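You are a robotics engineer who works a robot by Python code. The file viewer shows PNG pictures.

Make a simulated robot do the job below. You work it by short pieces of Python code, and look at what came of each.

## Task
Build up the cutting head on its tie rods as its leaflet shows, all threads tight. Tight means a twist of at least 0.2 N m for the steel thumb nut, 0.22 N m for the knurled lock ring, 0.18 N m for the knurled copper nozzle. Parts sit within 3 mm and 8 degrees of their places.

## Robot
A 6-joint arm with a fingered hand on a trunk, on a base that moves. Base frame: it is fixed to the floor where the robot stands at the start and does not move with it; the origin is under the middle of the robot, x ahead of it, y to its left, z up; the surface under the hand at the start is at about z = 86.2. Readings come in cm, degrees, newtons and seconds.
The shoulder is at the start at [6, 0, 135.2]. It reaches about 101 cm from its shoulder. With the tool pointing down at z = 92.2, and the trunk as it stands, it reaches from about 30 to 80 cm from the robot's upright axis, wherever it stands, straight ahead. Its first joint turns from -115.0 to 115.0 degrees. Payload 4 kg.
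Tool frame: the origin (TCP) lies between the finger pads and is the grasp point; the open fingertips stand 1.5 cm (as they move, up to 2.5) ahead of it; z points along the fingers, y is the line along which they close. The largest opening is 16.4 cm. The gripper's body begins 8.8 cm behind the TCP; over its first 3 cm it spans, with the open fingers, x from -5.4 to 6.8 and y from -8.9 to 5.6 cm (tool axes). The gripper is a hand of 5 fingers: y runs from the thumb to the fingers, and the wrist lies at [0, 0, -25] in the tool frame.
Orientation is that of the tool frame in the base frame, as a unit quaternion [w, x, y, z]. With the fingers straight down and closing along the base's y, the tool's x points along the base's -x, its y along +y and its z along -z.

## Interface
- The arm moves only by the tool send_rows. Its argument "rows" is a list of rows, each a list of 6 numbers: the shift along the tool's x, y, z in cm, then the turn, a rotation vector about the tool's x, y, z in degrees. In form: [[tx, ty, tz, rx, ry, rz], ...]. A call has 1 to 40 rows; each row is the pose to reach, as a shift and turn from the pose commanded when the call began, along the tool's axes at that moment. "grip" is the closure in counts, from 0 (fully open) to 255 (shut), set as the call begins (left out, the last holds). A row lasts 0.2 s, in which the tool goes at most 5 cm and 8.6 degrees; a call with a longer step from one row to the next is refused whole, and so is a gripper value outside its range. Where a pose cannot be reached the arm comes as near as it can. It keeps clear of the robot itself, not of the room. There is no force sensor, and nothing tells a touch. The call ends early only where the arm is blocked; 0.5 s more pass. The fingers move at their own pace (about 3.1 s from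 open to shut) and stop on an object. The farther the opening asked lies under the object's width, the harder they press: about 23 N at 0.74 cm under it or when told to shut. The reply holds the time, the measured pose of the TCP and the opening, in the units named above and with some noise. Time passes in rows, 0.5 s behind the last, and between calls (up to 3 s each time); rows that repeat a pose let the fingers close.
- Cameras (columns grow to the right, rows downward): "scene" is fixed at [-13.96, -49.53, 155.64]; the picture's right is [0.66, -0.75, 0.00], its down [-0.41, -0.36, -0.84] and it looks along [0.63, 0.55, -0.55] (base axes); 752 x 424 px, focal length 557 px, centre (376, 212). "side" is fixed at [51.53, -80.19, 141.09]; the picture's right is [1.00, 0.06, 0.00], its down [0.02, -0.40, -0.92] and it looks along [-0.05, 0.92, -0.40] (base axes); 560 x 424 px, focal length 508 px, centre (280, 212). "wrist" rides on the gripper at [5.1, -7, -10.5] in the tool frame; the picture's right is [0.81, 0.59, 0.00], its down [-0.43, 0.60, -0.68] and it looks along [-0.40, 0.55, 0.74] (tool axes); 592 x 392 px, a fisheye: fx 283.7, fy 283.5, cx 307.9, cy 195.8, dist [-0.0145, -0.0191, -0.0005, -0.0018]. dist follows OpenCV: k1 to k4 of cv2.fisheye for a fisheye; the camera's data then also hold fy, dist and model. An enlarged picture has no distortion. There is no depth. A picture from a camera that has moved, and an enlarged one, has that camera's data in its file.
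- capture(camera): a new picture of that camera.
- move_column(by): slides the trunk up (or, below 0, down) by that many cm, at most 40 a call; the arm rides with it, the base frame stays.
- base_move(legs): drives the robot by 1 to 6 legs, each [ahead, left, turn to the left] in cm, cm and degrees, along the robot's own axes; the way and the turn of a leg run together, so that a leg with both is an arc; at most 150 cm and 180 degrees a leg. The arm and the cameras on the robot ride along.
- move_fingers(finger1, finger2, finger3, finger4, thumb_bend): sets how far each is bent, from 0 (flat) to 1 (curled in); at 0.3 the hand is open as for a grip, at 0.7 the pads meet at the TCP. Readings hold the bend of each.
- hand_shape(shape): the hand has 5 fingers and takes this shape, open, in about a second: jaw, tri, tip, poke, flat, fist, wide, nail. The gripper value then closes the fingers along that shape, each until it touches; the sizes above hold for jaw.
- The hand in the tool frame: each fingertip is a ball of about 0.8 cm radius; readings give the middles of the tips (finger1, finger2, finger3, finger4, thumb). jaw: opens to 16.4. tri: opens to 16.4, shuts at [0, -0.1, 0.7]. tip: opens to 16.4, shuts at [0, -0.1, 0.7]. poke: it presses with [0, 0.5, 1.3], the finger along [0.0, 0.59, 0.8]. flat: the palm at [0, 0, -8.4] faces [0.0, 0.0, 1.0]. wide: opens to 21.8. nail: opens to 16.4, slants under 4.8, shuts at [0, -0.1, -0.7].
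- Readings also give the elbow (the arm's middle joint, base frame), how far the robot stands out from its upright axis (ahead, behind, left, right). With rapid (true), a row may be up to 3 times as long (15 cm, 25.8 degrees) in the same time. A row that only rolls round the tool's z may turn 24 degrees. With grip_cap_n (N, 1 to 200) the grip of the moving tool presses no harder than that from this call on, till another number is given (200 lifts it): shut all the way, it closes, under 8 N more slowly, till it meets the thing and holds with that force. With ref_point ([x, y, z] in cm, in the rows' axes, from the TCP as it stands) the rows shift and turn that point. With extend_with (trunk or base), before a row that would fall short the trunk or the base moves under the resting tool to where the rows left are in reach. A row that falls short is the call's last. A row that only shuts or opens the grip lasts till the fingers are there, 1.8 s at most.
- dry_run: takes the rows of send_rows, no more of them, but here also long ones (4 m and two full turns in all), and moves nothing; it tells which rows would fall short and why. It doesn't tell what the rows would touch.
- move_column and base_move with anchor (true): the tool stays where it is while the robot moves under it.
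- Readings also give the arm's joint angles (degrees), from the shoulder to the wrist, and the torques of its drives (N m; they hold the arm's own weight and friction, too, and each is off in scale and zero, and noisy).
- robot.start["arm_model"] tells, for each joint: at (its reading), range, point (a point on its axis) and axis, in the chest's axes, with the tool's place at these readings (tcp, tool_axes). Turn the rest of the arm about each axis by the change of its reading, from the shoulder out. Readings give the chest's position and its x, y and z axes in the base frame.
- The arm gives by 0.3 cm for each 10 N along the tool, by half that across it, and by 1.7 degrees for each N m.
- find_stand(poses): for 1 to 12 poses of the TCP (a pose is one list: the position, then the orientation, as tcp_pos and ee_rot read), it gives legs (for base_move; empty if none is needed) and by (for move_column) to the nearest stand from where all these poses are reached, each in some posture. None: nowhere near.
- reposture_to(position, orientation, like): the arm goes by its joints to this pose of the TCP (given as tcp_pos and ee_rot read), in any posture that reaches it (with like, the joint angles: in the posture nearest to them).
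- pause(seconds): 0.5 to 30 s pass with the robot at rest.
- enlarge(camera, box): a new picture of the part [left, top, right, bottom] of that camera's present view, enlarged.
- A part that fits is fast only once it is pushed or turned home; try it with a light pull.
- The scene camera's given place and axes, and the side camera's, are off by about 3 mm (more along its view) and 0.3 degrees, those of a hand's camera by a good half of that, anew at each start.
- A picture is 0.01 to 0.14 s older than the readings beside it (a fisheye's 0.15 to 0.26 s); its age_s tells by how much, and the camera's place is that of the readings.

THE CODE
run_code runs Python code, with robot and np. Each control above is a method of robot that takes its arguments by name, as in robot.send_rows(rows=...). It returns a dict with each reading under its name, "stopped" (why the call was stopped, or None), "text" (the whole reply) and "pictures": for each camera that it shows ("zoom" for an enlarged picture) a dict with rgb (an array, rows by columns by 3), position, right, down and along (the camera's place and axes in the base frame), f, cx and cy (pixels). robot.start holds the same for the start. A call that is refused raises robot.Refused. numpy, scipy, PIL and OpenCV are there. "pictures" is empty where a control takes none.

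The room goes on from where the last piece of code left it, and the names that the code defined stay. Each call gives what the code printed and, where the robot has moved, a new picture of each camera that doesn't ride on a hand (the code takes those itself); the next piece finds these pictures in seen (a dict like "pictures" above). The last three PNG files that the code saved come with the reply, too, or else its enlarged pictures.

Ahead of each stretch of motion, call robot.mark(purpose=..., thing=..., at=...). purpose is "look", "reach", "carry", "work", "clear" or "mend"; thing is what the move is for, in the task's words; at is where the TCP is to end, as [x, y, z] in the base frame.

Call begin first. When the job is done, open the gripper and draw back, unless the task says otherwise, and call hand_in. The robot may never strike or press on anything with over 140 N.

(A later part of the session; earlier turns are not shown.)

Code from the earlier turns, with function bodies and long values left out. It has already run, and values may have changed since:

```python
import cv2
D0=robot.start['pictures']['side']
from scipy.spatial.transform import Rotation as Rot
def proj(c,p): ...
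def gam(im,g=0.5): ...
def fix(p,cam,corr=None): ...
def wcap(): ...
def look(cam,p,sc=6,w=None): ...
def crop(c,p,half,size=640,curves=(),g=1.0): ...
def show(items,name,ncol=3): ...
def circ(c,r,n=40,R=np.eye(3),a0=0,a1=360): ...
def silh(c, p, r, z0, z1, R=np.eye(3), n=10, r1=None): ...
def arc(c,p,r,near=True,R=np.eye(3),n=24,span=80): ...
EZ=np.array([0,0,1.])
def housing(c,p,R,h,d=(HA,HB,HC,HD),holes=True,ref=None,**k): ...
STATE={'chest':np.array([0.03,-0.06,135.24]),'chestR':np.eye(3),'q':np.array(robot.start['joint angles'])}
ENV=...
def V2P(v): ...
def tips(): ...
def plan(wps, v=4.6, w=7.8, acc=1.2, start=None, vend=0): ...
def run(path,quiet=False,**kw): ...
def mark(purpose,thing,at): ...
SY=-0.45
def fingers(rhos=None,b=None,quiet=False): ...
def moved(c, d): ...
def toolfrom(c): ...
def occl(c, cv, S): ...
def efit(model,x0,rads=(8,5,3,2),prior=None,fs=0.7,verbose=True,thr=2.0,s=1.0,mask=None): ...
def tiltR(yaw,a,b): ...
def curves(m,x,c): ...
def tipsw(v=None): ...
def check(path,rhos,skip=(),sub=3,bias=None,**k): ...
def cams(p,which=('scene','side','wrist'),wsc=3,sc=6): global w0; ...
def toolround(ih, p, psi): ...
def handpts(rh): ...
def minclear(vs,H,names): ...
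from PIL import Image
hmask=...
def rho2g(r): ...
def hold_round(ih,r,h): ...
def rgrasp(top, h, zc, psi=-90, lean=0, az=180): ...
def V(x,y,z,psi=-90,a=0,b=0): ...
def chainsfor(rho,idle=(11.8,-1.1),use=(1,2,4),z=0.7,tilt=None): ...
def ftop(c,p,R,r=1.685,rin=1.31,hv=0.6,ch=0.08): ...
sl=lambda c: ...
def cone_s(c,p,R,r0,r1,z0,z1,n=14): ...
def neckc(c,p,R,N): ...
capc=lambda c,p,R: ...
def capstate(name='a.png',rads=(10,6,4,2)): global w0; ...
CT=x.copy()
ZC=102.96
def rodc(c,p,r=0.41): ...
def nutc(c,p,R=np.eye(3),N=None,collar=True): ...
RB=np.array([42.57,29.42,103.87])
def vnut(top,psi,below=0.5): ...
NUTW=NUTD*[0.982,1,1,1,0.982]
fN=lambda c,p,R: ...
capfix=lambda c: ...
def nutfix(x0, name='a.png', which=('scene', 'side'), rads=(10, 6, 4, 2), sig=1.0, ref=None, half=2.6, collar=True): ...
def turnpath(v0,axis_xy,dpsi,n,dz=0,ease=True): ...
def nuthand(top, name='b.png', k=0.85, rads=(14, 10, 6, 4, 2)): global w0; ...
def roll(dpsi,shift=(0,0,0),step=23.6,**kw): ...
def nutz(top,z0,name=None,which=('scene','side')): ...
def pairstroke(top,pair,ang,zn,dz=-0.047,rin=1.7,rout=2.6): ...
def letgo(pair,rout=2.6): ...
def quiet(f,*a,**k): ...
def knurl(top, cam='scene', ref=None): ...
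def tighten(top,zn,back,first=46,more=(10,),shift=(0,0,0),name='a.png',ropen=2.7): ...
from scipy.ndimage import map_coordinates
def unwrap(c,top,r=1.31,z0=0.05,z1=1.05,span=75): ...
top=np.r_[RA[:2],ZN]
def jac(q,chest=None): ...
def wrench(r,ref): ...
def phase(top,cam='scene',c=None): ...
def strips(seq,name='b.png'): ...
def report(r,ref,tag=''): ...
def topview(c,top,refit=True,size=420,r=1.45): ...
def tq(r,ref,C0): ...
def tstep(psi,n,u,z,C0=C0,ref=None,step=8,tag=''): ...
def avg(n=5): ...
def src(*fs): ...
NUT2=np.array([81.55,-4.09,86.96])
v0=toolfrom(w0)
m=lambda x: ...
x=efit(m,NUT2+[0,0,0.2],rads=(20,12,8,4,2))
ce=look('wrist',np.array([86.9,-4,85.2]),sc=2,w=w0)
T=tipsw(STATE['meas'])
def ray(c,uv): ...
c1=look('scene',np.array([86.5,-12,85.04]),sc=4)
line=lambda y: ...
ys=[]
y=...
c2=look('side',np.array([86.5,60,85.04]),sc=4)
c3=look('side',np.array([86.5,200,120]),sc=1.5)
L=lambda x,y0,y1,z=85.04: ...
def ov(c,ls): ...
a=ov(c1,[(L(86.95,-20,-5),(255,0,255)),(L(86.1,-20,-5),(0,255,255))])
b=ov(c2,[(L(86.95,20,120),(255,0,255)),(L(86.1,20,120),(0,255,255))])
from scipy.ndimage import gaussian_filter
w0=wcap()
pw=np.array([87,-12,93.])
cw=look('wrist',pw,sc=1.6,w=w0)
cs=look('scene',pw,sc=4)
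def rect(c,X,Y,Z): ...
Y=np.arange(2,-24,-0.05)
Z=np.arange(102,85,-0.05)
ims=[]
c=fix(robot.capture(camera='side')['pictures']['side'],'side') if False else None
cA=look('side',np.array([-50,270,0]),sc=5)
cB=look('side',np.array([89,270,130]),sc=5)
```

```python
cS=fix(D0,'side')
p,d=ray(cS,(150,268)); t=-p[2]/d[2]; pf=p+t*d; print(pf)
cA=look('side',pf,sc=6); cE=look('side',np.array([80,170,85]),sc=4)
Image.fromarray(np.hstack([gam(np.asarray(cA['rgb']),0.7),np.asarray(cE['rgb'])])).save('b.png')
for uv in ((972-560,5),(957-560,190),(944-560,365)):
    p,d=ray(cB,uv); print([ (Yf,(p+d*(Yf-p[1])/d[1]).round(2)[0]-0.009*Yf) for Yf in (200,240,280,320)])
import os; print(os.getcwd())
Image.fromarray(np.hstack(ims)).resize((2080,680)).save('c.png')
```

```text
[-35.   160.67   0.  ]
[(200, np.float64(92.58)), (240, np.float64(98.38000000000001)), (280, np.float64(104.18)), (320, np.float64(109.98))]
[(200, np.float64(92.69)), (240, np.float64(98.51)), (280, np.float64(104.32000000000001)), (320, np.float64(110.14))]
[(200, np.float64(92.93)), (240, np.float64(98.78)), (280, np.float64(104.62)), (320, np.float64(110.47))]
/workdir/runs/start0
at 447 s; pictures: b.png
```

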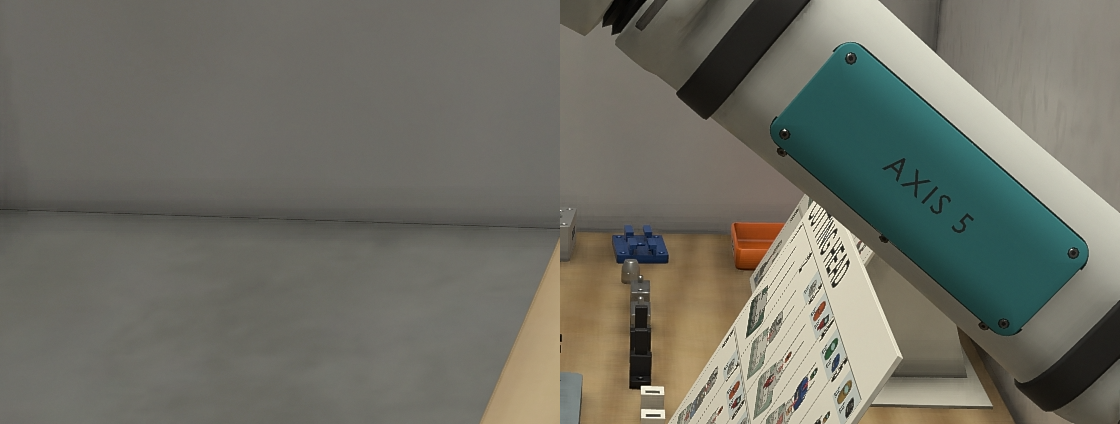

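```python
N2c=np.array([81.49,-4.27,87.18]); STATE['bias']=np.r_[NUT2-N2c,0,0,0]
g=rgrasp(N2c,1.92,1.42,-90,10,180)+[-0.08,0,0,0,0,0]
path=plan([(g+[-0.1,0,2.3,0,0,0],0.9,1.6),(g,0,0.9)],acc=0.7)
q=check(path,chainsfor(2.62),top=4)
r=run(path,grip=rho2g(2.6)); print(tips())
w0=wcap(); v0=toolfrom(w0); c=look('wrist',N2c-[0,0,0.9],sc=3,w=w0)
m=lambda x:[(c,cv) for cv in nutc(c,x,N=NUTW,collar=False)]
x=efit(m,N2c+[0,0.09,0],rads=(14,8,4,2),mask=hmask(v0,0.9)); p0,R=V2P(v0); print('nut',x,'tool',v0,'knurl middle in hand',R.T@(x-[0,0,.54]-p0))
show([crop(c,x-[0,0,.9],3.5,700,curves=curves(m,x,c)),crop(look('scene',NUT2+[1,0,1],sc=6),NUT2+[1,0,1],5,700)],'a.png')
```

```text
rows 6 | every row is in reach
 clear: [(0.17, 'table', 'thumb', 18), (0.32, 'nut2', 'f3', 16), (0.5, 'wall', 'f3', 18), (13.22, 'foot', 'f1', 18)]
 q end [ 8. 73.  0. 53.  2. 44. -9.] min [ 8. 65.  0. 53.  2. 42. -9.] max [ 8. 73.  0. 63.  2. 44. -9.] ik err 0.00
t 448.6 stopped None | meas [ 81.37  -4.24  87.34 -90.08  -0.16  -9.74] off [ 0.08  0.03 -0.03 -0.08 -0.16  0.26] | w 3.62 bend [0.0, 0.62, 0.62, 0.0, 0.61]
   q [7.5, 72.8, 0.0, 53.3, 1.5, 44.0, -8.4] tq [-0.42, -29.77, -0.22, -5.41, 0.18, -0.19, 0.03]
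[[  11.75    2.56    2.53   11.87    2.58]
 [ -17.63   54.88  127.78 -161.93  -89.11]
 [  -1.04    0.58    0.56   -1.09    0.63]]
  fit: n 87 of 98 med 0.24 in1px 0.94
nut [81.56 -4.22 86.83] tool [ 81.31  -4.24  87.38 -90.02  -0.22  -9.84] knurl middle in hand [0.02 0.06 1.11]
at 449 s; pictures: scene, side, a.png
```

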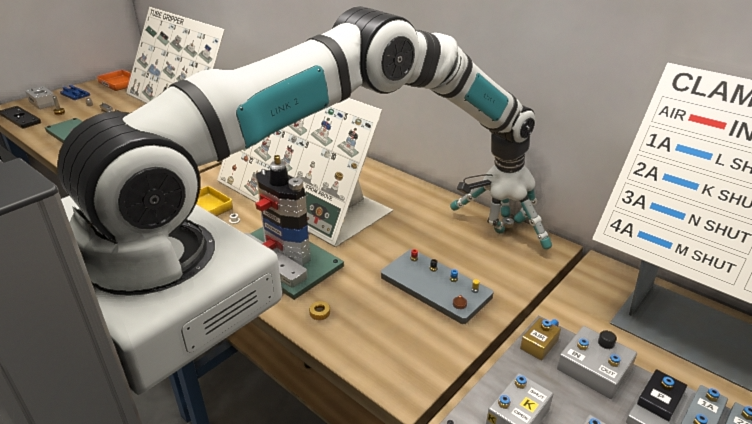

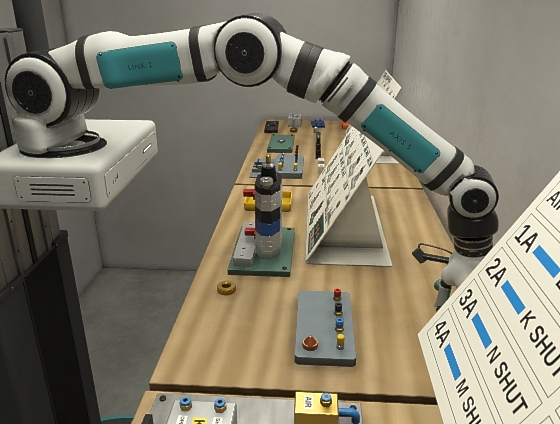

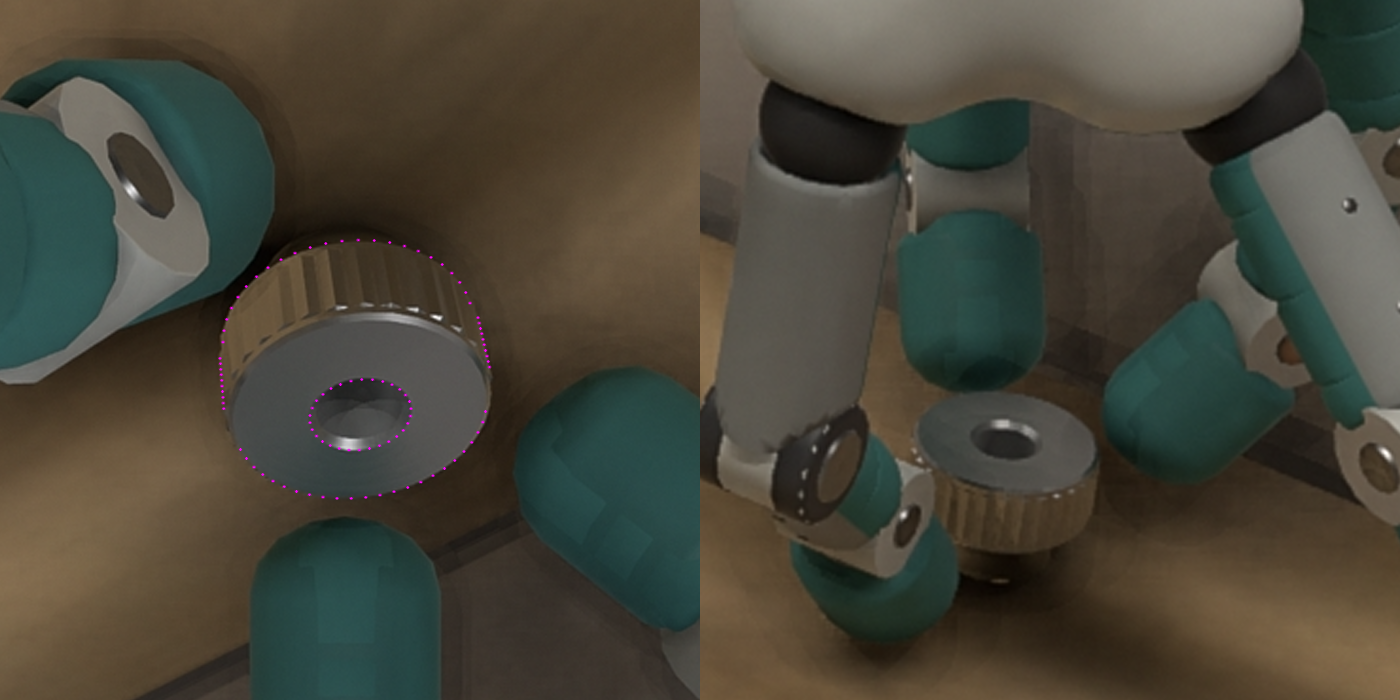

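```python
cs=look('scene',NUT2+[0,0,0],sc=6)
def ballc(c,t,r): 
    d=t-np.array(c['position']); d/=np.linalg.norm(d); a=np.cross(d,EZ); a/=np.linalg.norm(a); b=np.cross(d,a)
    return np.array([t+r*(np.cos(k)*a+np.sin(k)*b) for k in np.linspace(0,6.28,40)])
out=[]
for b in ([0.0,0.15,-0.2],[0.0,0.13,0.15]):
    T=tipsw(STATE['meas']+np.r_[b,0,0,0]); print(T[[1,2,4]])
    out.append(crop(cs,NUT2+[0,0,-0.3],4,900,curves=[ballc(cs,t,0.98) for t in T[[1,2,4]]]+nutc(cs,NUT2),g=0.6))
show(out,'a.png')
```

```text
[[83.53 -2.62 86.92]
 [83.43 -5.64 86.93]
 [78.93 -4.05 86.08]]
[[83.53 -2.64 87.27]
 [83.43 -5.66 87.28]
 [78.93 -4.07 86.43]]
at 449 s; pictures: a.png
```

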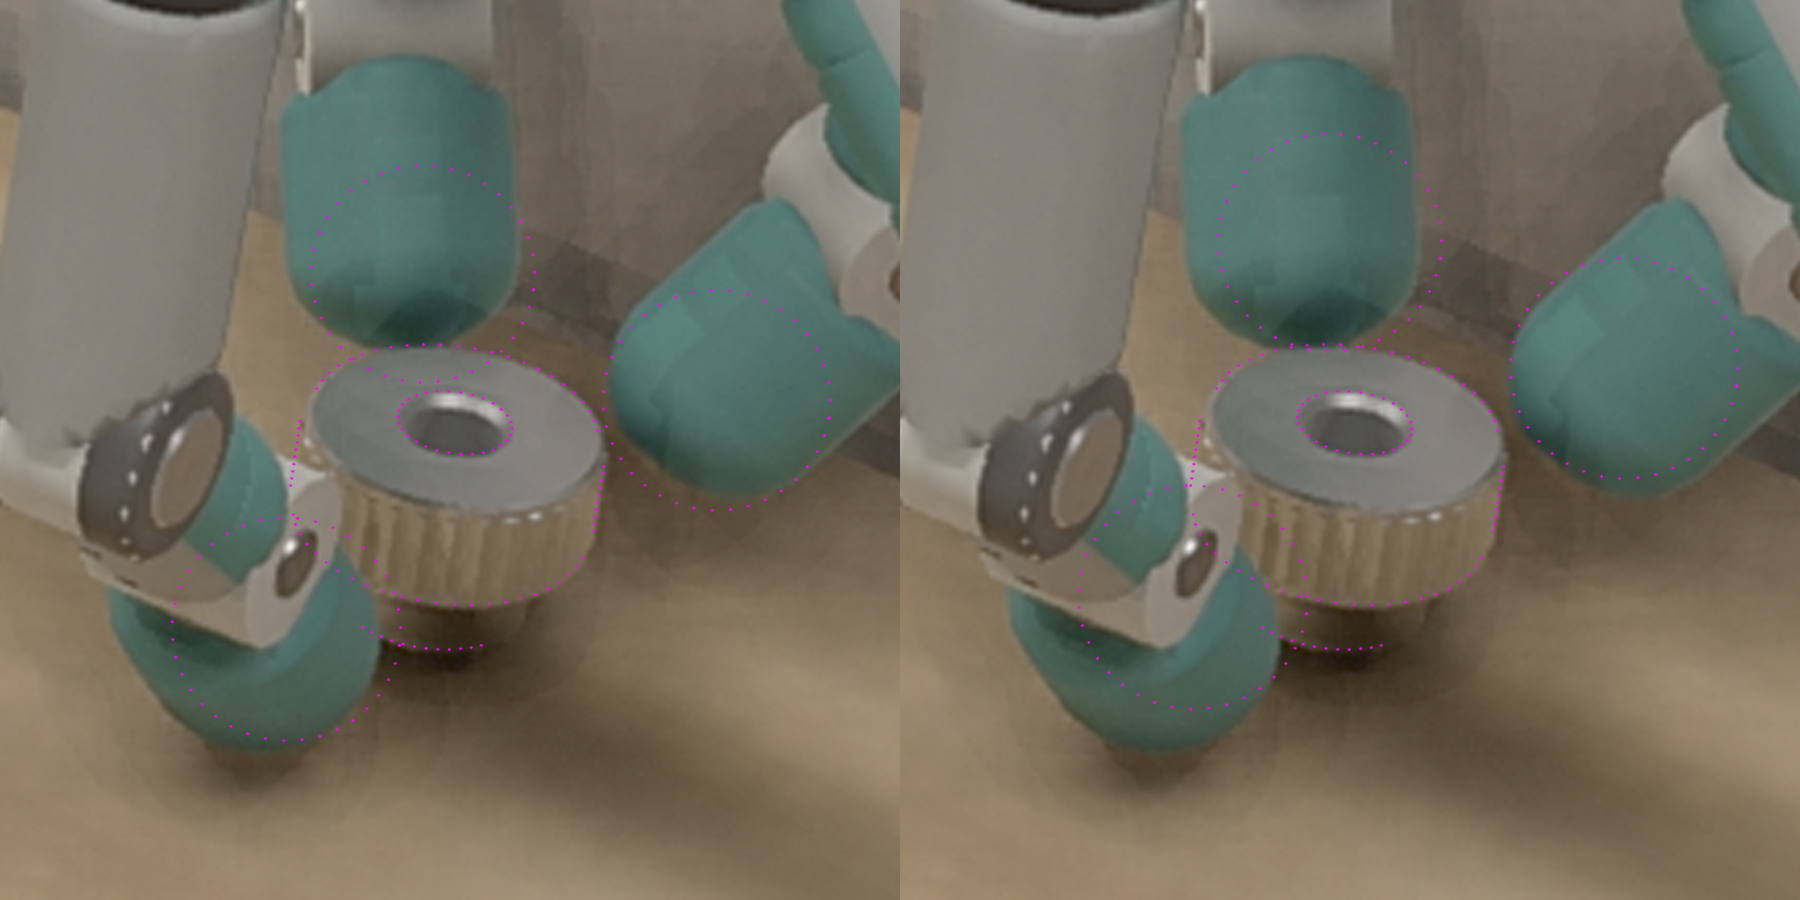

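```python
g2=STATE['cmd']+[0.03,0,-0.24,0,0,1.0]
r=run([g2])
r=run([g2,g2,g2],grip=235,grip_cap_n=8); print(tips())
w0=wcap(); v0=toolfrom(w0); c=look('wrist',N2c-[0,0,0.9],sc=3,w=w0)
cs=look('scene',NUT2+[0,0,0],sc=6)
show([crop(c,N2c-[0,0,1.1],3.5,700),crop(cs,NUT2+[0,0,-0.3],3.5,700,curves=nutc(cs,NUT2),g=0.6)],'a.png')
```

```text
t 449.2 stopped None | meas [ 81.39  -4.26  87.   -90.16   0.01  -8.76] off [ 0.07  0.01 -0.13 -0.16  0.01  0.24] | w 3.63 bend [0.0, 0.61, 0.62, 0.0, 0.61]
   q [7.5, 73.9, 0.0, 51.4, 1.6, 45.8, -8.4] tq [0.2, -29.51, 0.08, -5.74, 0.3, -0.09, -0.03]
t 450.7 stopped None | meas [ 81.4   -4.27  87.05 -90.16   0.09  -8.84] off [ 0.08  0.   -0.08 -0.16  0.09  0.16] | w 2.38 bend [0.18, 0.65, 0.65, 0.19, 0.64]
   q [7.6, 73.8, 0.0, 51.5, 1.6, 45.8, -8.5] tq [-0.17, -29.8, -0.02, -5.89, 0.25, -0.19, 0.0]
[[  10.4     1.95    2.03   10.28    1.78]
 [ -18.09   49.37  125.97 -162.04  -90.  ]
 [  -0.01    0.62    0.58   -0.04    0.64]]
at 451 s; pictures: scene, side, a.png
```

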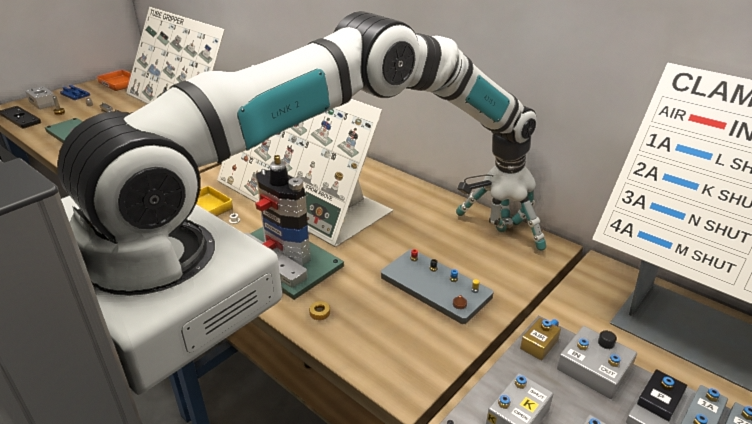

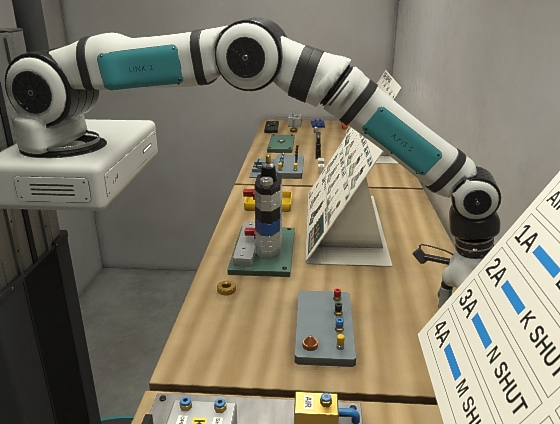

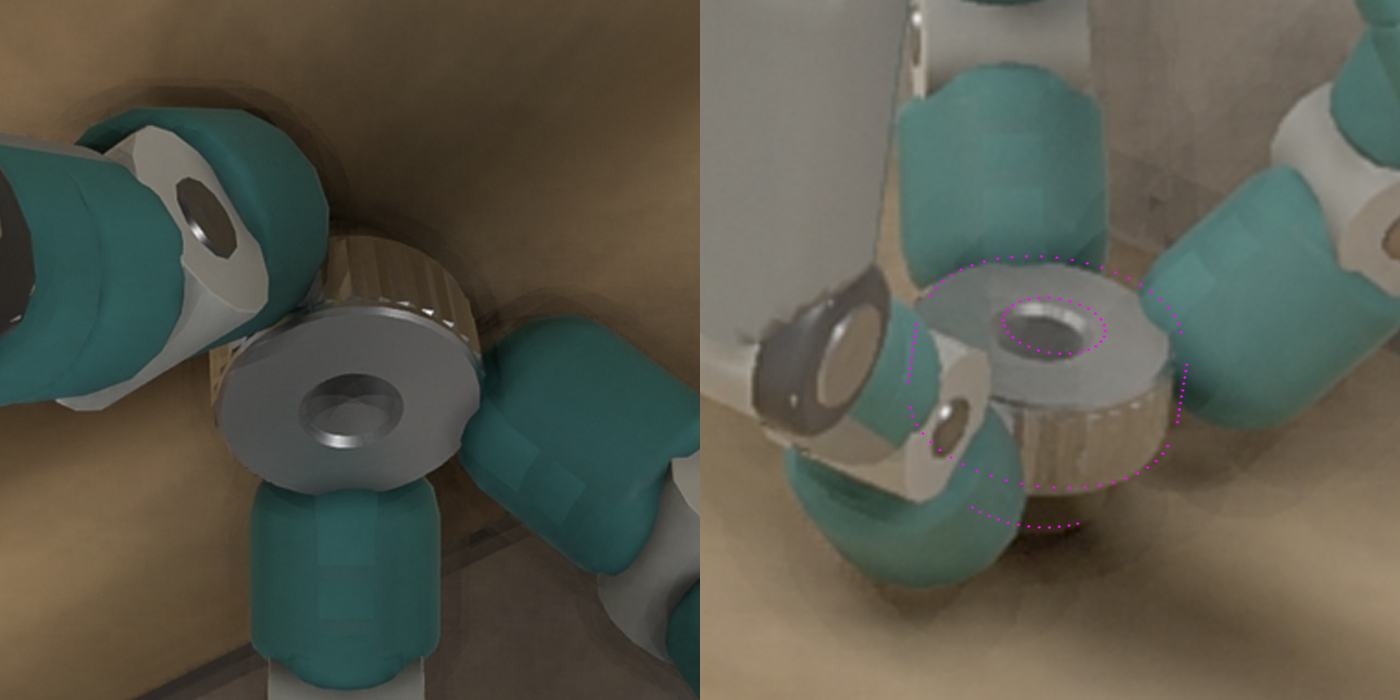

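```python
mark('carry','second steel thumb nut',[RB[0],RB[1],106.5])
r=fingers(b=[0,None,None,0,None])
def nutinhand(x0=None,name='a.png',which=('scene','wrist'),bias=None):
    w=wcap(); v=toolfrom(w); p0,R=V2P(v)
    x0=np.array([0,0,0.15,0,-9.]) if x0 is None else x0
    def pose(x): return p0+R@x[:3], R@Rot.from_rotvec(np.radians([x[4],x[3],0])).as_matrix()@np.diag([1,-1,-1])
    c=look('wrist',p0+R@[0,0,0.7],sc=3.5,w=w)
    m=lambda x:[(c,cv) for cv in nutc(c,*pose(x),N=NUTW,collar=False)]
    x=efit(m,x0,rads=(20,12,8,4,2),mask=hmask(v,0.95),prior=lambda x:np.r_[(x[2]-x0[2])/0.1,(x[3:]-x0[3:])/4])
    p,Rn=pose(x); print('in hand',x,'world top',p,'axis',np.degrees(Rn[:,2][:2]).round(1))
    if name: show([crop(c,p0+R@[0,0,0.7],3,700,curves=curves(m,x,c),g=0.7)],name)
    return x,(x[:3],R.T@Rn)
p0,R=V2P(STATE['meas']); print(R.T@EZ)
for s in (9,-9):
    Rn=R@Rot.from_rotvec(np.radians([s,0,0])).as_matrix()@np.diag([1,-1,-1]); print(s,Rn[:,2])
```

```text
t 451.6 stopped None | meas [ 81.4   -4.27  87.05 -90.16   0.09  -8.84] off [ 0.08  0.   -0.08 -0.16  0.09  0.16] | w 8.56 bend [0.17, 0.65, 0.65, 0.14, 0.64]
   q [7.6, 73.8, 0.0, 51.5, 1.6, 45.8, -8.5] tq [-0.32, -29.84, 0.25, -5.8, 0.22, -0.16, -0.01]
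[[  10.46    1.83    1.94   10.93    1.78]
 [ -18.16   53.88  124.92 -161.93  -90.  ]
 [  -0.01    0.54    0.6    -0.44    0.64]]
[ 0.    0.15 -0.99]
9 [ 0. -0.  1.]
-9 [-0.31 -0.    0.95]
at 452 s; pictures: scene, side
```

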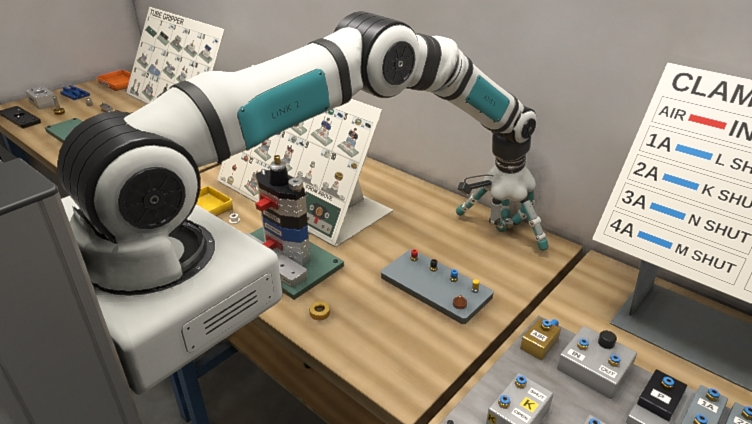

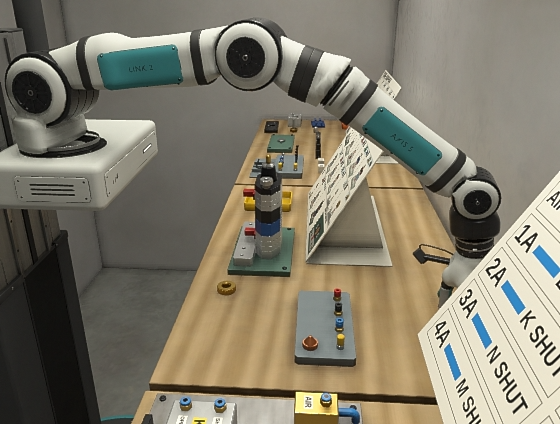

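```python
x,IH=nutinhand(np.array([0,0.0,0.1,0,8.8]))
hold_round(IH,1.33,1.94)
for psi in (-35,-45,-55,-100,-110,-120):
    v=toolround(IH,[RB[0],RB[1],105.45],psi); H=handpts(chainsfor(2.0,idle=(10.5,0.0))); H2=handpts(chainsfor(2.0))
    print(psi,v.round(2),minclear([v],H,['neck']),minclear([v],H,['nutA']),minclear([v],H2,['nutA']),minclear([v],H,['leaflet']),minclear([v],H,['stack']))
```

```text
fit: n 57 of 98 med 0.42 in1px 0.98
in hand [ 0.04 -0.04 -0.09 -0.23  6.42] world top [81.26 -4.25 87.1 ] axis [-2.4  0.3]
-35 [ 42.64  29.44 105.36 -35.     0.23  -6.42] (0.24, 'neck', 'thumb') (4.12, 'nutA', 'f4') (4.66, 'nutA', 'thumb') (10.71, 'leaflet', 'f4') (0.55, 'stack', 'held')
-45 [ 42.64  29.43 105.36 -45.     0.23  -6.42] (0.82, 'neck', 'thumb') (2.54, 'nutA', 'f4') (3.44, 'nutA', 'f4') (12.06, 'leaflet', 'f4') (0.55, 'stack', 'held')
-55 [ 42.64  29.41 105.36 -55.     0.23  -6.42] (1.29, 'neck', 'thumb') (1.05, 'nutA', 'f4') (2.0, 'nutA', 'f4') (13.53, 'leaflet', 'f4') (0.55, 'stack', 'held')
-100 [  42.61   29.37  105.36 -100.      0.23   -6.42] (0.82, 'neck', 'f3') (2.66, 'nutA', 'f4') (3.62, 'nutA', 'f4') (14.51, 'leaflet', 'f2') (0.55, 'stack', 'held')
-110 [  42.6    29.36  105.36 -110.      0.23   -6.42] (0.27, 'neck', 'f3') (4.24, 'nutA', 'f4') (5.06, 'nutA', 'f3') (14.28, 'leaflet', 'f2') (0.55, 'stack', 'held')
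-120 [  42.59   29.35  105.36 -120.      0.23   -6.42] (-0.24, 'neck', 'f3') (4.69, 'nutA', 'f3') (4.69, 'nutA', 'f3') (14.11, 'leaflet', 'f2') (0.55, 'stack', 'held')
at 452 s; pictures: a.png
```

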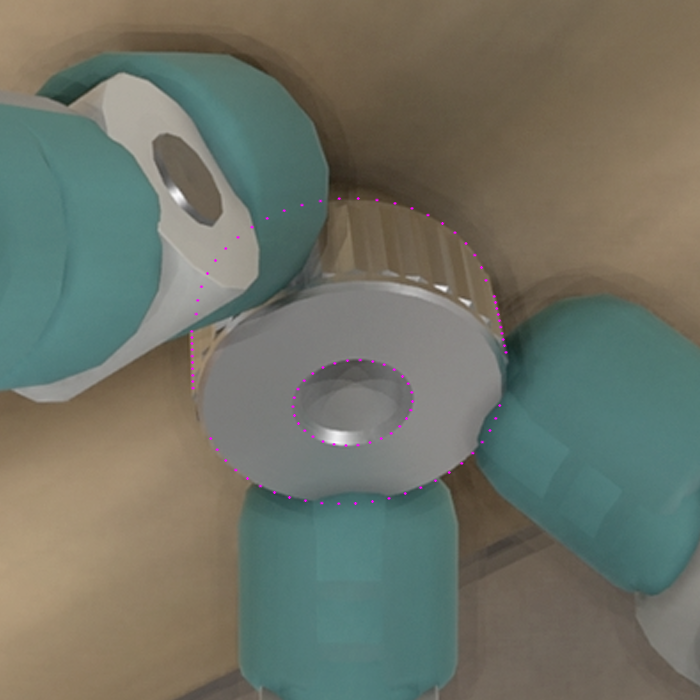

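```python
ENV.pop('nut2',None)
B0=np.array([-0.08,0.22,-0.05,0,0,0.]); c=STATE['cmd']
hv=toolround(IH,[RB[0],RB[1],106.7],-45)-B0
path=plan([(c+[-0.5,0,2.2,0,0,0],1.2,1.3),(V(70,-1,101,-88,0,-8),8),(V(49,14,113,-66,0,-7),6),(hv+[0,-0.5,6.3,-2,0,0],2.5),(hv,0,2.0)],acc=0.9)
q=check(path,chainsfor(2.0,idle=(10.5,0)),top=7,bias=B0)
```

```text
rows 21 | every row is in reach
 clear: [(0.12, 'table', 'held', 0), (0.89, 'rod2', 'held', 63), (0.9, 'wall', 'f3', 0), (1.02, 'neck', 'thumb', 63), (1.8, 'stack', 'held', 63), (3.01, 'nutA', 'f4', 63), (4.28, 'rod1', 'f4', 63)]
 q end [-34.  11.   0. 128.   3.  34. -13.] min [-34.   2.   0.  52.   2.  34. -14.] max [  7.  74.   0. 128.   3.  46.  -8.] ik err 0.00
at 452 s; pictures: scene, side
```

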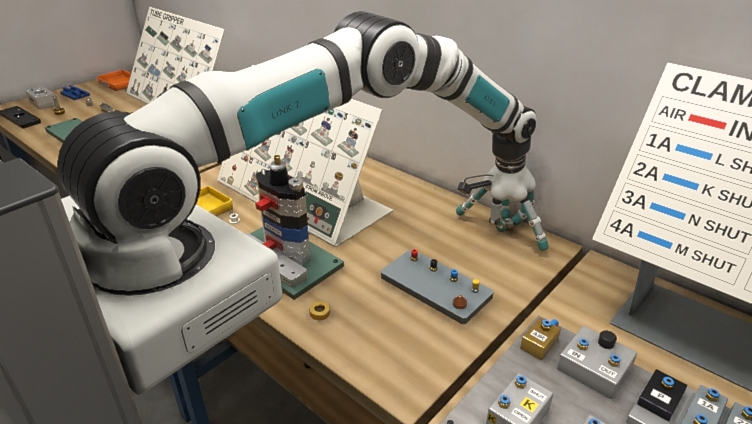

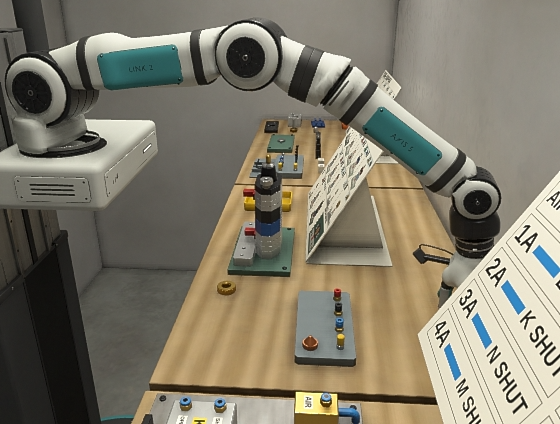

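```python
STATE['bias']=B0.copy()
r=run(path); print(tips()); REF2=np.array(r['joint torques'])
x,IH=nutinhand(x,name=None)
p0,R=V2P(STATE['cmd']+B0); pn=p0+R@IH[0]; print('expected nut top',pn)
cs=cams(RB+[0,0,1.5],wsc=3)
show([crop(c,RB+[0,0,1.5],3.5,640,curves=nutc(c,pn,R@IH[1])+[circ(RB,0.37,20)],g=0.7) for c in cs],'a.png')
```

```text
t 456.7 stopped None | meas [ 42.7   29.44 106.71 -45.12   0.44  -6.15] off [-0.02  0.23  0.05 -0.12  0.22  0.27] | w 8.56 bend [0.17, 0.65, 0.65, 0.13, 0.64]
   q [-33.8, 11.4, 0.0, 128.2, 2.8, 34.4, -13.2] tq [0.26, -14.78, 0.07, -4.8, 0.31, -0.18, -0.01]
[[  10.46    1.83    1.94   11.15    1.78]
 [ -18.16   53.88  124.92 -162.36  -90.  ]
 [  -0.01    0.54    0.6    -0.69    0.64]]
  fit: n 42 of 98 med 0.36 in1px 0.69
in hand [ 0.12 -0.15 -0.18  1.84 15.68] world top [ 42.63  29.26 106.94] axis [8.1 5.1]
expected nut top [ 42.44  29.39 106.77]
at 457 s; pictures: scene, side, a.png
```

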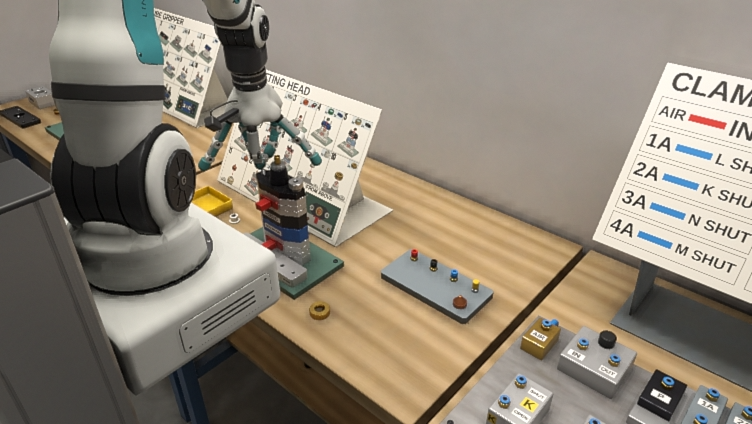

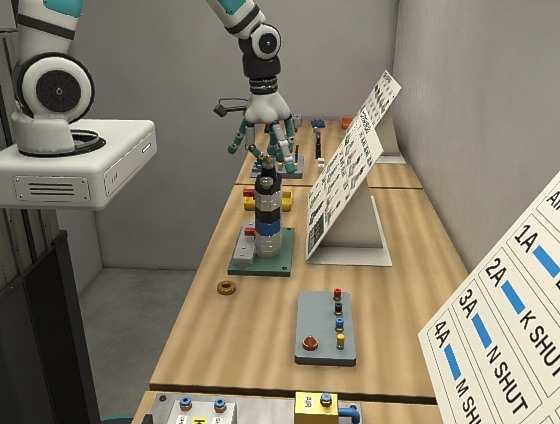

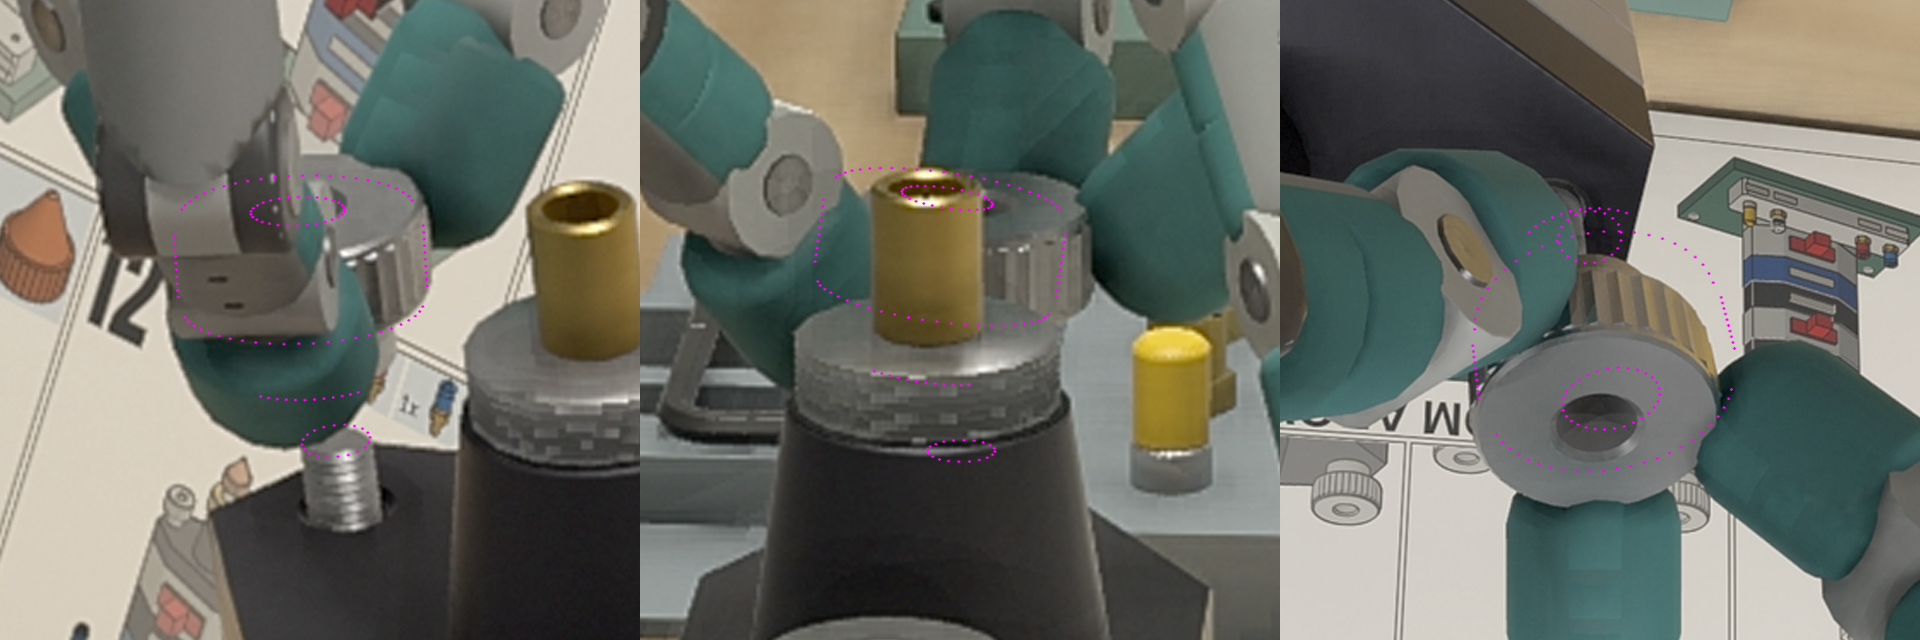

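```python
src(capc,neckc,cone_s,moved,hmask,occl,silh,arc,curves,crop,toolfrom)
x,IH=nutinhand(np.array([0.04,-0.04,-0.09,-0.23,6.42]),name=None)
w0=wcap(); v0=toolfrom(w0); print(v0,STATE['meas'])
c=look('wrist',RB+[0,-2,0],sc=1.8,w=w0)
Image.fromarray(gam(np.asarray(c['rgb']),0.6)).resize((1184,784),Image.BICUBIC).save('a.png')
```

```text
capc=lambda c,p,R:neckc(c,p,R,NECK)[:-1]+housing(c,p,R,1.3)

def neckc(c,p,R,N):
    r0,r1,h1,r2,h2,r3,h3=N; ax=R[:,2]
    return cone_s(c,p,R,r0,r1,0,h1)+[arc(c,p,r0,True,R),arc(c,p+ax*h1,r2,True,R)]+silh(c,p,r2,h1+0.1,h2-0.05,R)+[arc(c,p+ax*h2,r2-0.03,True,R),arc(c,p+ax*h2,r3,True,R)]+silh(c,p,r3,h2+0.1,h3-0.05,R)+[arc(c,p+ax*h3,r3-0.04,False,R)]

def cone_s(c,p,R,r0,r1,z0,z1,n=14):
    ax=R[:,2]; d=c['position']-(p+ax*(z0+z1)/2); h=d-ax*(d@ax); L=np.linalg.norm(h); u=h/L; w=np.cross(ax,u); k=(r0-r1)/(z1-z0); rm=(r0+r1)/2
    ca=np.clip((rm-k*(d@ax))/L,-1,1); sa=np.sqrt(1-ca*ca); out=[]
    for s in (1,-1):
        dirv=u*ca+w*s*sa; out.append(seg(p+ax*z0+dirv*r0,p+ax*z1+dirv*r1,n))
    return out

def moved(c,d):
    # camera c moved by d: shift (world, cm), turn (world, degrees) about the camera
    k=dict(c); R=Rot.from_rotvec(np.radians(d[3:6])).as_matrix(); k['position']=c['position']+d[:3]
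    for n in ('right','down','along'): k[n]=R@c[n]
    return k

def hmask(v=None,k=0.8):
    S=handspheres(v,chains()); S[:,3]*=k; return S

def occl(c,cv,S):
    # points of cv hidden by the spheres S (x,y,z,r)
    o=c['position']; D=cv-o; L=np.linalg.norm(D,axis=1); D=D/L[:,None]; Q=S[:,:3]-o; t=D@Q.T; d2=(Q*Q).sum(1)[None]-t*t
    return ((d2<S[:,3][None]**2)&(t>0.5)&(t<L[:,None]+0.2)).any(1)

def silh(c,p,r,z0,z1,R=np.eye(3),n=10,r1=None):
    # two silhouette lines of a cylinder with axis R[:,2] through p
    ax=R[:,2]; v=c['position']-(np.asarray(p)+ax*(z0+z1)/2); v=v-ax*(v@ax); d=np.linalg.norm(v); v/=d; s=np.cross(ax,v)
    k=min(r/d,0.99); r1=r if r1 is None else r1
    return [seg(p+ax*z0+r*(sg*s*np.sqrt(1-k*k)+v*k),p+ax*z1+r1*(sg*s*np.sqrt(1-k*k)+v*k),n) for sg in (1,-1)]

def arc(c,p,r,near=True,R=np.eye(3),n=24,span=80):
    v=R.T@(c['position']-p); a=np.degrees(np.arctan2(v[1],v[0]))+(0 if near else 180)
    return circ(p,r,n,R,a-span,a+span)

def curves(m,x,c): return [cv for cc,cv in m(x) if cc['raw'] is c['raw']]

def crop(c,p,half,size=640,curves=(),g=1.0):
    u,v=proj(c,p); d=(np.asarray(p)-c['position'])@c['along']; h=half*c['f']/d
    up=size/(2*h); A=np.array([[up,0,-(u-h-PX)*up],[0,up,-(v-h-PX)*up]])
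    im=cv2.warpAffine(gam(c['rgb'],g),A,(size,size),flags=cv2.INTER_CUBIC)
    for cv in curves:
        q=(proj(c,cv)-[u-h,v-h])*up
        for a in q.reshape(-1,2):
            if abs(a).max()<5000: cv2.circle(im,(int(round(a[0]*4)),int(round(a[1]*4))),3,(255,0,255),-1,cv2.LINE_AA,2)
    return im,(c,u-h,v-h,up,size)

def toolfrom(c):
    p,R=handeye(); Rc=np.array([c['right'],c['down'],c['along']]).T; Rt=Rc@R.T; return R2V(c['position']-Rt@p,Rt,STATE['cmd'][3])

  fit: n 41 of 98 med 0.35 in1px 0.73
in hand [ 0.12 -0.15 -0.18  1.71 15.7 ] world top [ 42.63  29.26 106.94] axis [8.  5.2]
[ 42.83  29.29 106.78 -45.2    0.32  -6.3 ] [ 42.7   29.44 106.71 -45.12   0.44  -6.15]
at 457 s; pictures: a.png
```

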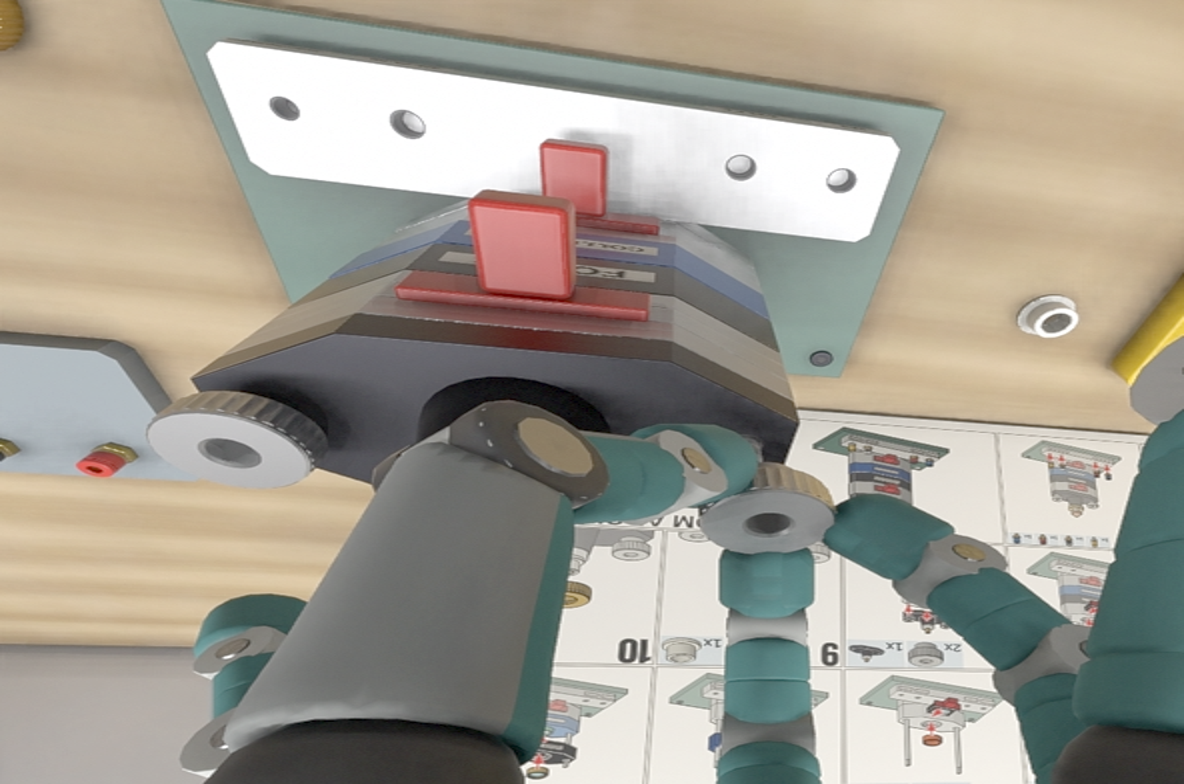

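```python
w0=wcap(); v0=toolfrom(w0); p0,R=V2P(v0)
cN=look('wrist',p0+R@[0,0,0.7],sc=3.5,w=w0); cC=look('wrist',np.array([41.5,25,103.]),sc=2.0,w=w0); cA=look('wrist',top,sc=3,w=w0)
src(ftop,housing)
def mh(d):
    a=moved(cC,np.r_[d,0,0,0]); b=moved(cA,np.r_[d,0,0,0])
    return [(a,cv) for cv in housing(a,np.r_[CT[:2],ZC],tiltR(SY,0,0),1.3)]+[(b,cv) for cv in nutc(b,top,N=NUTW,collar=False)]
d=efit(mh,[-0.15,0.25,-0.1],rads=(12,8,4,2),mask=hmask(v0,1.0)); print('hand shift',d,'true',v0[:3]+d,'true-cmd',v0[:3]+d-STATE['cmd'][:3])
def pose(x): return p0+R@x[:3], R@Rot.from_rotvec(np.radians([x[4],x[3],0])).as_matrix()@np.diag([1,-1,-1])
m=lambda x:[(cN,cv) for cv in nutc(cN,*pose(x),N=NUTW,collar=False)]
show([crop(moved(cC,np.r_[d,0,0,0]),np.array([41.5,25,103.]),7,640,curves=curves(mh,d,cC),g=0.6),crop(moved(cA,np.r_[d,0,0,0]),top,2.5,640,curves=curves(mh,d,cA),g=0.7),crop(cN,p0+R@[0,0,0.7],2.5,640,curves=curves(m,x,cN),g=0.7)],'a.png')
```

```text
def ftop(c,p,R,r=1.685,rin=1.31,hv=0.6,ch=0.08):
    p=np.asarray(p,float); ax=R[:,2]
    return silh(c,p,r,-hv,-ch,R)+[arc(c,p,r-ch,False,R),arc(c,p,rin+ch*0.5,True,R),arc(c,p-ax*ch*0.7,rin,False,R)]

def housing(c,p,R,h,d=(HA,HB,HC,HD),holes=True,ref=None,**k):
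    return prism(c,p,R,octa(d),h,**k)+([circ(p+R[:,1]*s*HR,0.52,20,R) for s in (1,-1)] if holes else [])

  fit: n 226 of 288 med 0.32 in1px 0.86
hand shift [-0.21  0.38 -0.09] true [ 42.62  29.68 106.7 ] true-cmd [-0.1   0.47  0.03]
at 457 s; pictures: a.png
```

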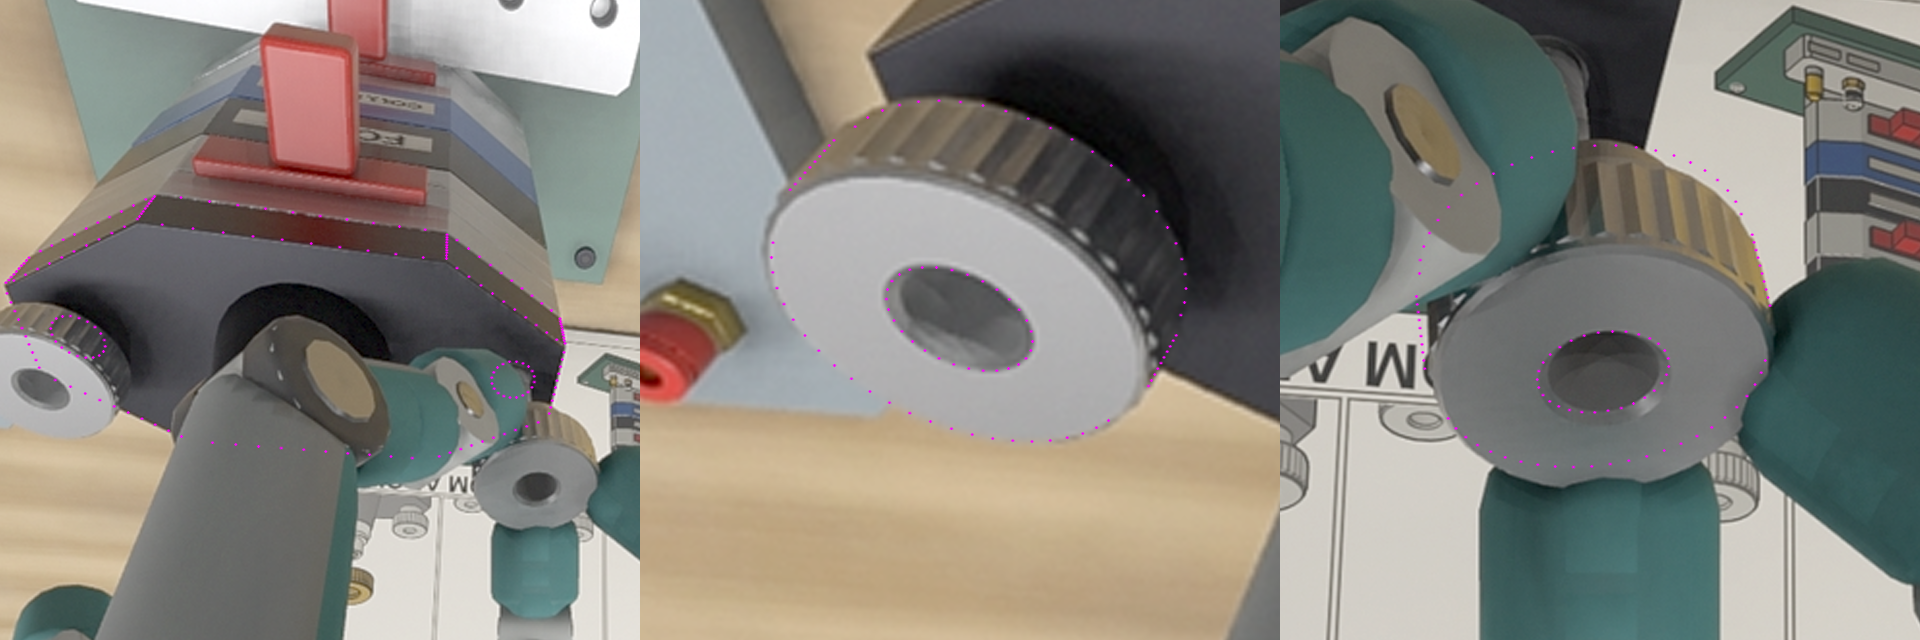

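```python
vt=v0+np.r_[d,0,0,0]; p0,R=V2P(vt); cNt=moved(cN,np.r_[d,0,0,0])
m=lambda x:[(cNt,cv) for cv in nutc(cNt,*pose(x),N=NUTW,collar=False)]
x0=np.array([0.04,-0.04,-0.09,-0.23,6.42])
x=efit(m,x0,rads=(6,4,3,2),mask=hmask(vt,0.8),prior=lambda x:np.r_[(x[2]-x0[2])/0.1,(x[3:]-x0[3:])/3]); print(x)
pn,Rn=pose(x); print('top',pn,'axis',np.degrees(Rn[:2,2]),'foot-rod',pn-Rn[:,2]*1.94-RB)
cs=cams(RB+[0,0,1.8],which=('scene','side'))
show([crop(c,RB+[0,0,1.8],2.8,640,curves=nutc(c,pn,Rn)+[circ(RB,0.37,20)],g=0.7) for c in cs]+[crop(cNt,p0+R@[0,0,0.7],2.5,640,curves=curves(m,x,cNt),g=0.7)],'a.png')
```

```text
fit: n 59 of 98 med 0.32 in1px 0.95
[ 0.06 -0.04 -0.11 -0.53  6.23]
top [ 42.55  29.68 106.8 ] axis [-0.2  0.1] foot-rod [-0.01  0.26  0.99]
at 457 s; pictures: a.png
```

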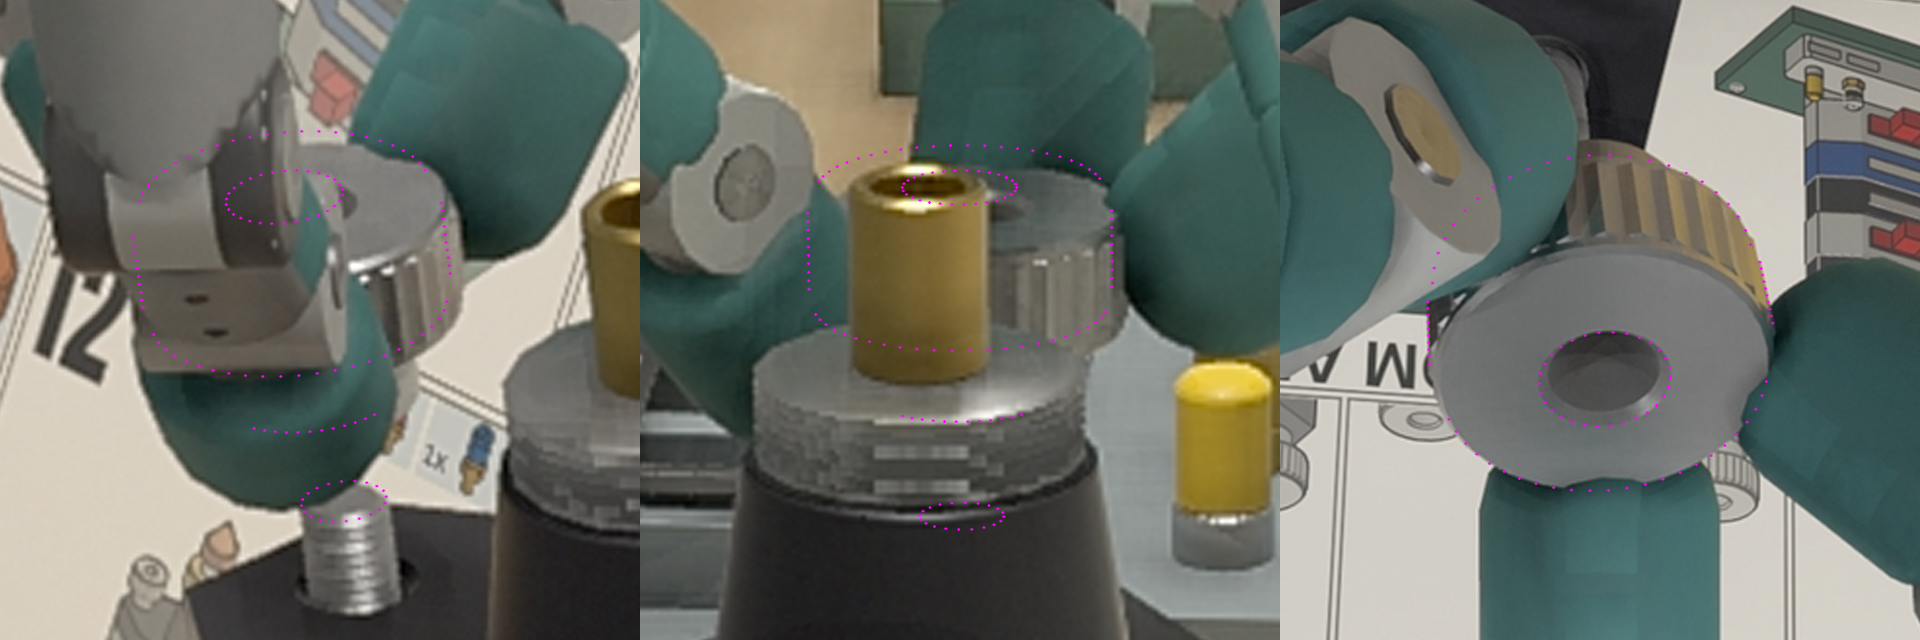

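```python
NS=np.array([[CT[0],CT[1],ZC+z,r] for z,r in [(0.5,1.9),(1.2,1.8),(2,1.7),(2.7,1.55),(3.1,1.3),(4.2,0.66),(4.6,0.66),(5.0,0.66),(5.3,0.6)]]+[[CT[0]+1.0*np.cos(a),CT[1]+1.0*np.sin(a),ZC+3.55,0.52] for a in np.linspace(0,6.28,14)])
MK=np.vstack([hmask(vt,1.08)[hmask(vt,1.08)[:,3]>0],NS])
def m(x):
    p,Rn=pose(x)
    return [(cNt,cv) for cv in nutc(cNt,p,Rn,N=NUTW,collar=False)]+[(c,cv) for c in cs for cv in nutc(c,p,Rn,collar=False)]
x0=np.array([0.06,0.06,0.05,-0.5,7.])
print(pose(x0)[0])
for x0 in (np.array([0.0,0.06,0.05,-0.5,7.]),np.array([0.0,0.08,0.08,1,9.])):
    x=efit(m,x0,rads=(7,5,3,2),mask=np.vstack([hmask(vt,0.95),NS]),prior=lambda x:(x[3:]-x0[3:])/3); print(x)
    pn,Rn=pose(x); print('top',pn,'axis',np.degrees(Rn[:2,2]),'foot-rod',pn-Rn[:,2]*1.94-RB)
show([crop(c,RB+[0,0,1.8],2.8,640,curves=nutc(c,pn,Rn)+silh(c,pn,0.86,-1.9,-1.2,Rn)+[circ(RB,0.37,20)],g=0.7) for c in cs]+[crop(cNt,p0+R@[0,0,0.7],2.5,640,curves=curves(m,x,cNt),g=0.7)],'a.png')
```

```text
[ 42.62  29.77 106.65]
  fit: n 82 of 294 med 0.33 in1px 0.87
[-0.02  0.1   0.09  0.16  5.5 ]
top [ 42.71  29.74 106.62] axis [-0.23 -0.9 ] foot-rod [0.15 0.35 0.81]
  fit: n 82 of 294 med 0.35 in1px 0.87
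[-0.02  0.1   0.09  0.15  5.69]
top [ 42.71  29.74 106.62] axis [-0.11 -0.76] foot-rod [0.15 0.35 0.81]
at 457 s; pictures: a.png
```

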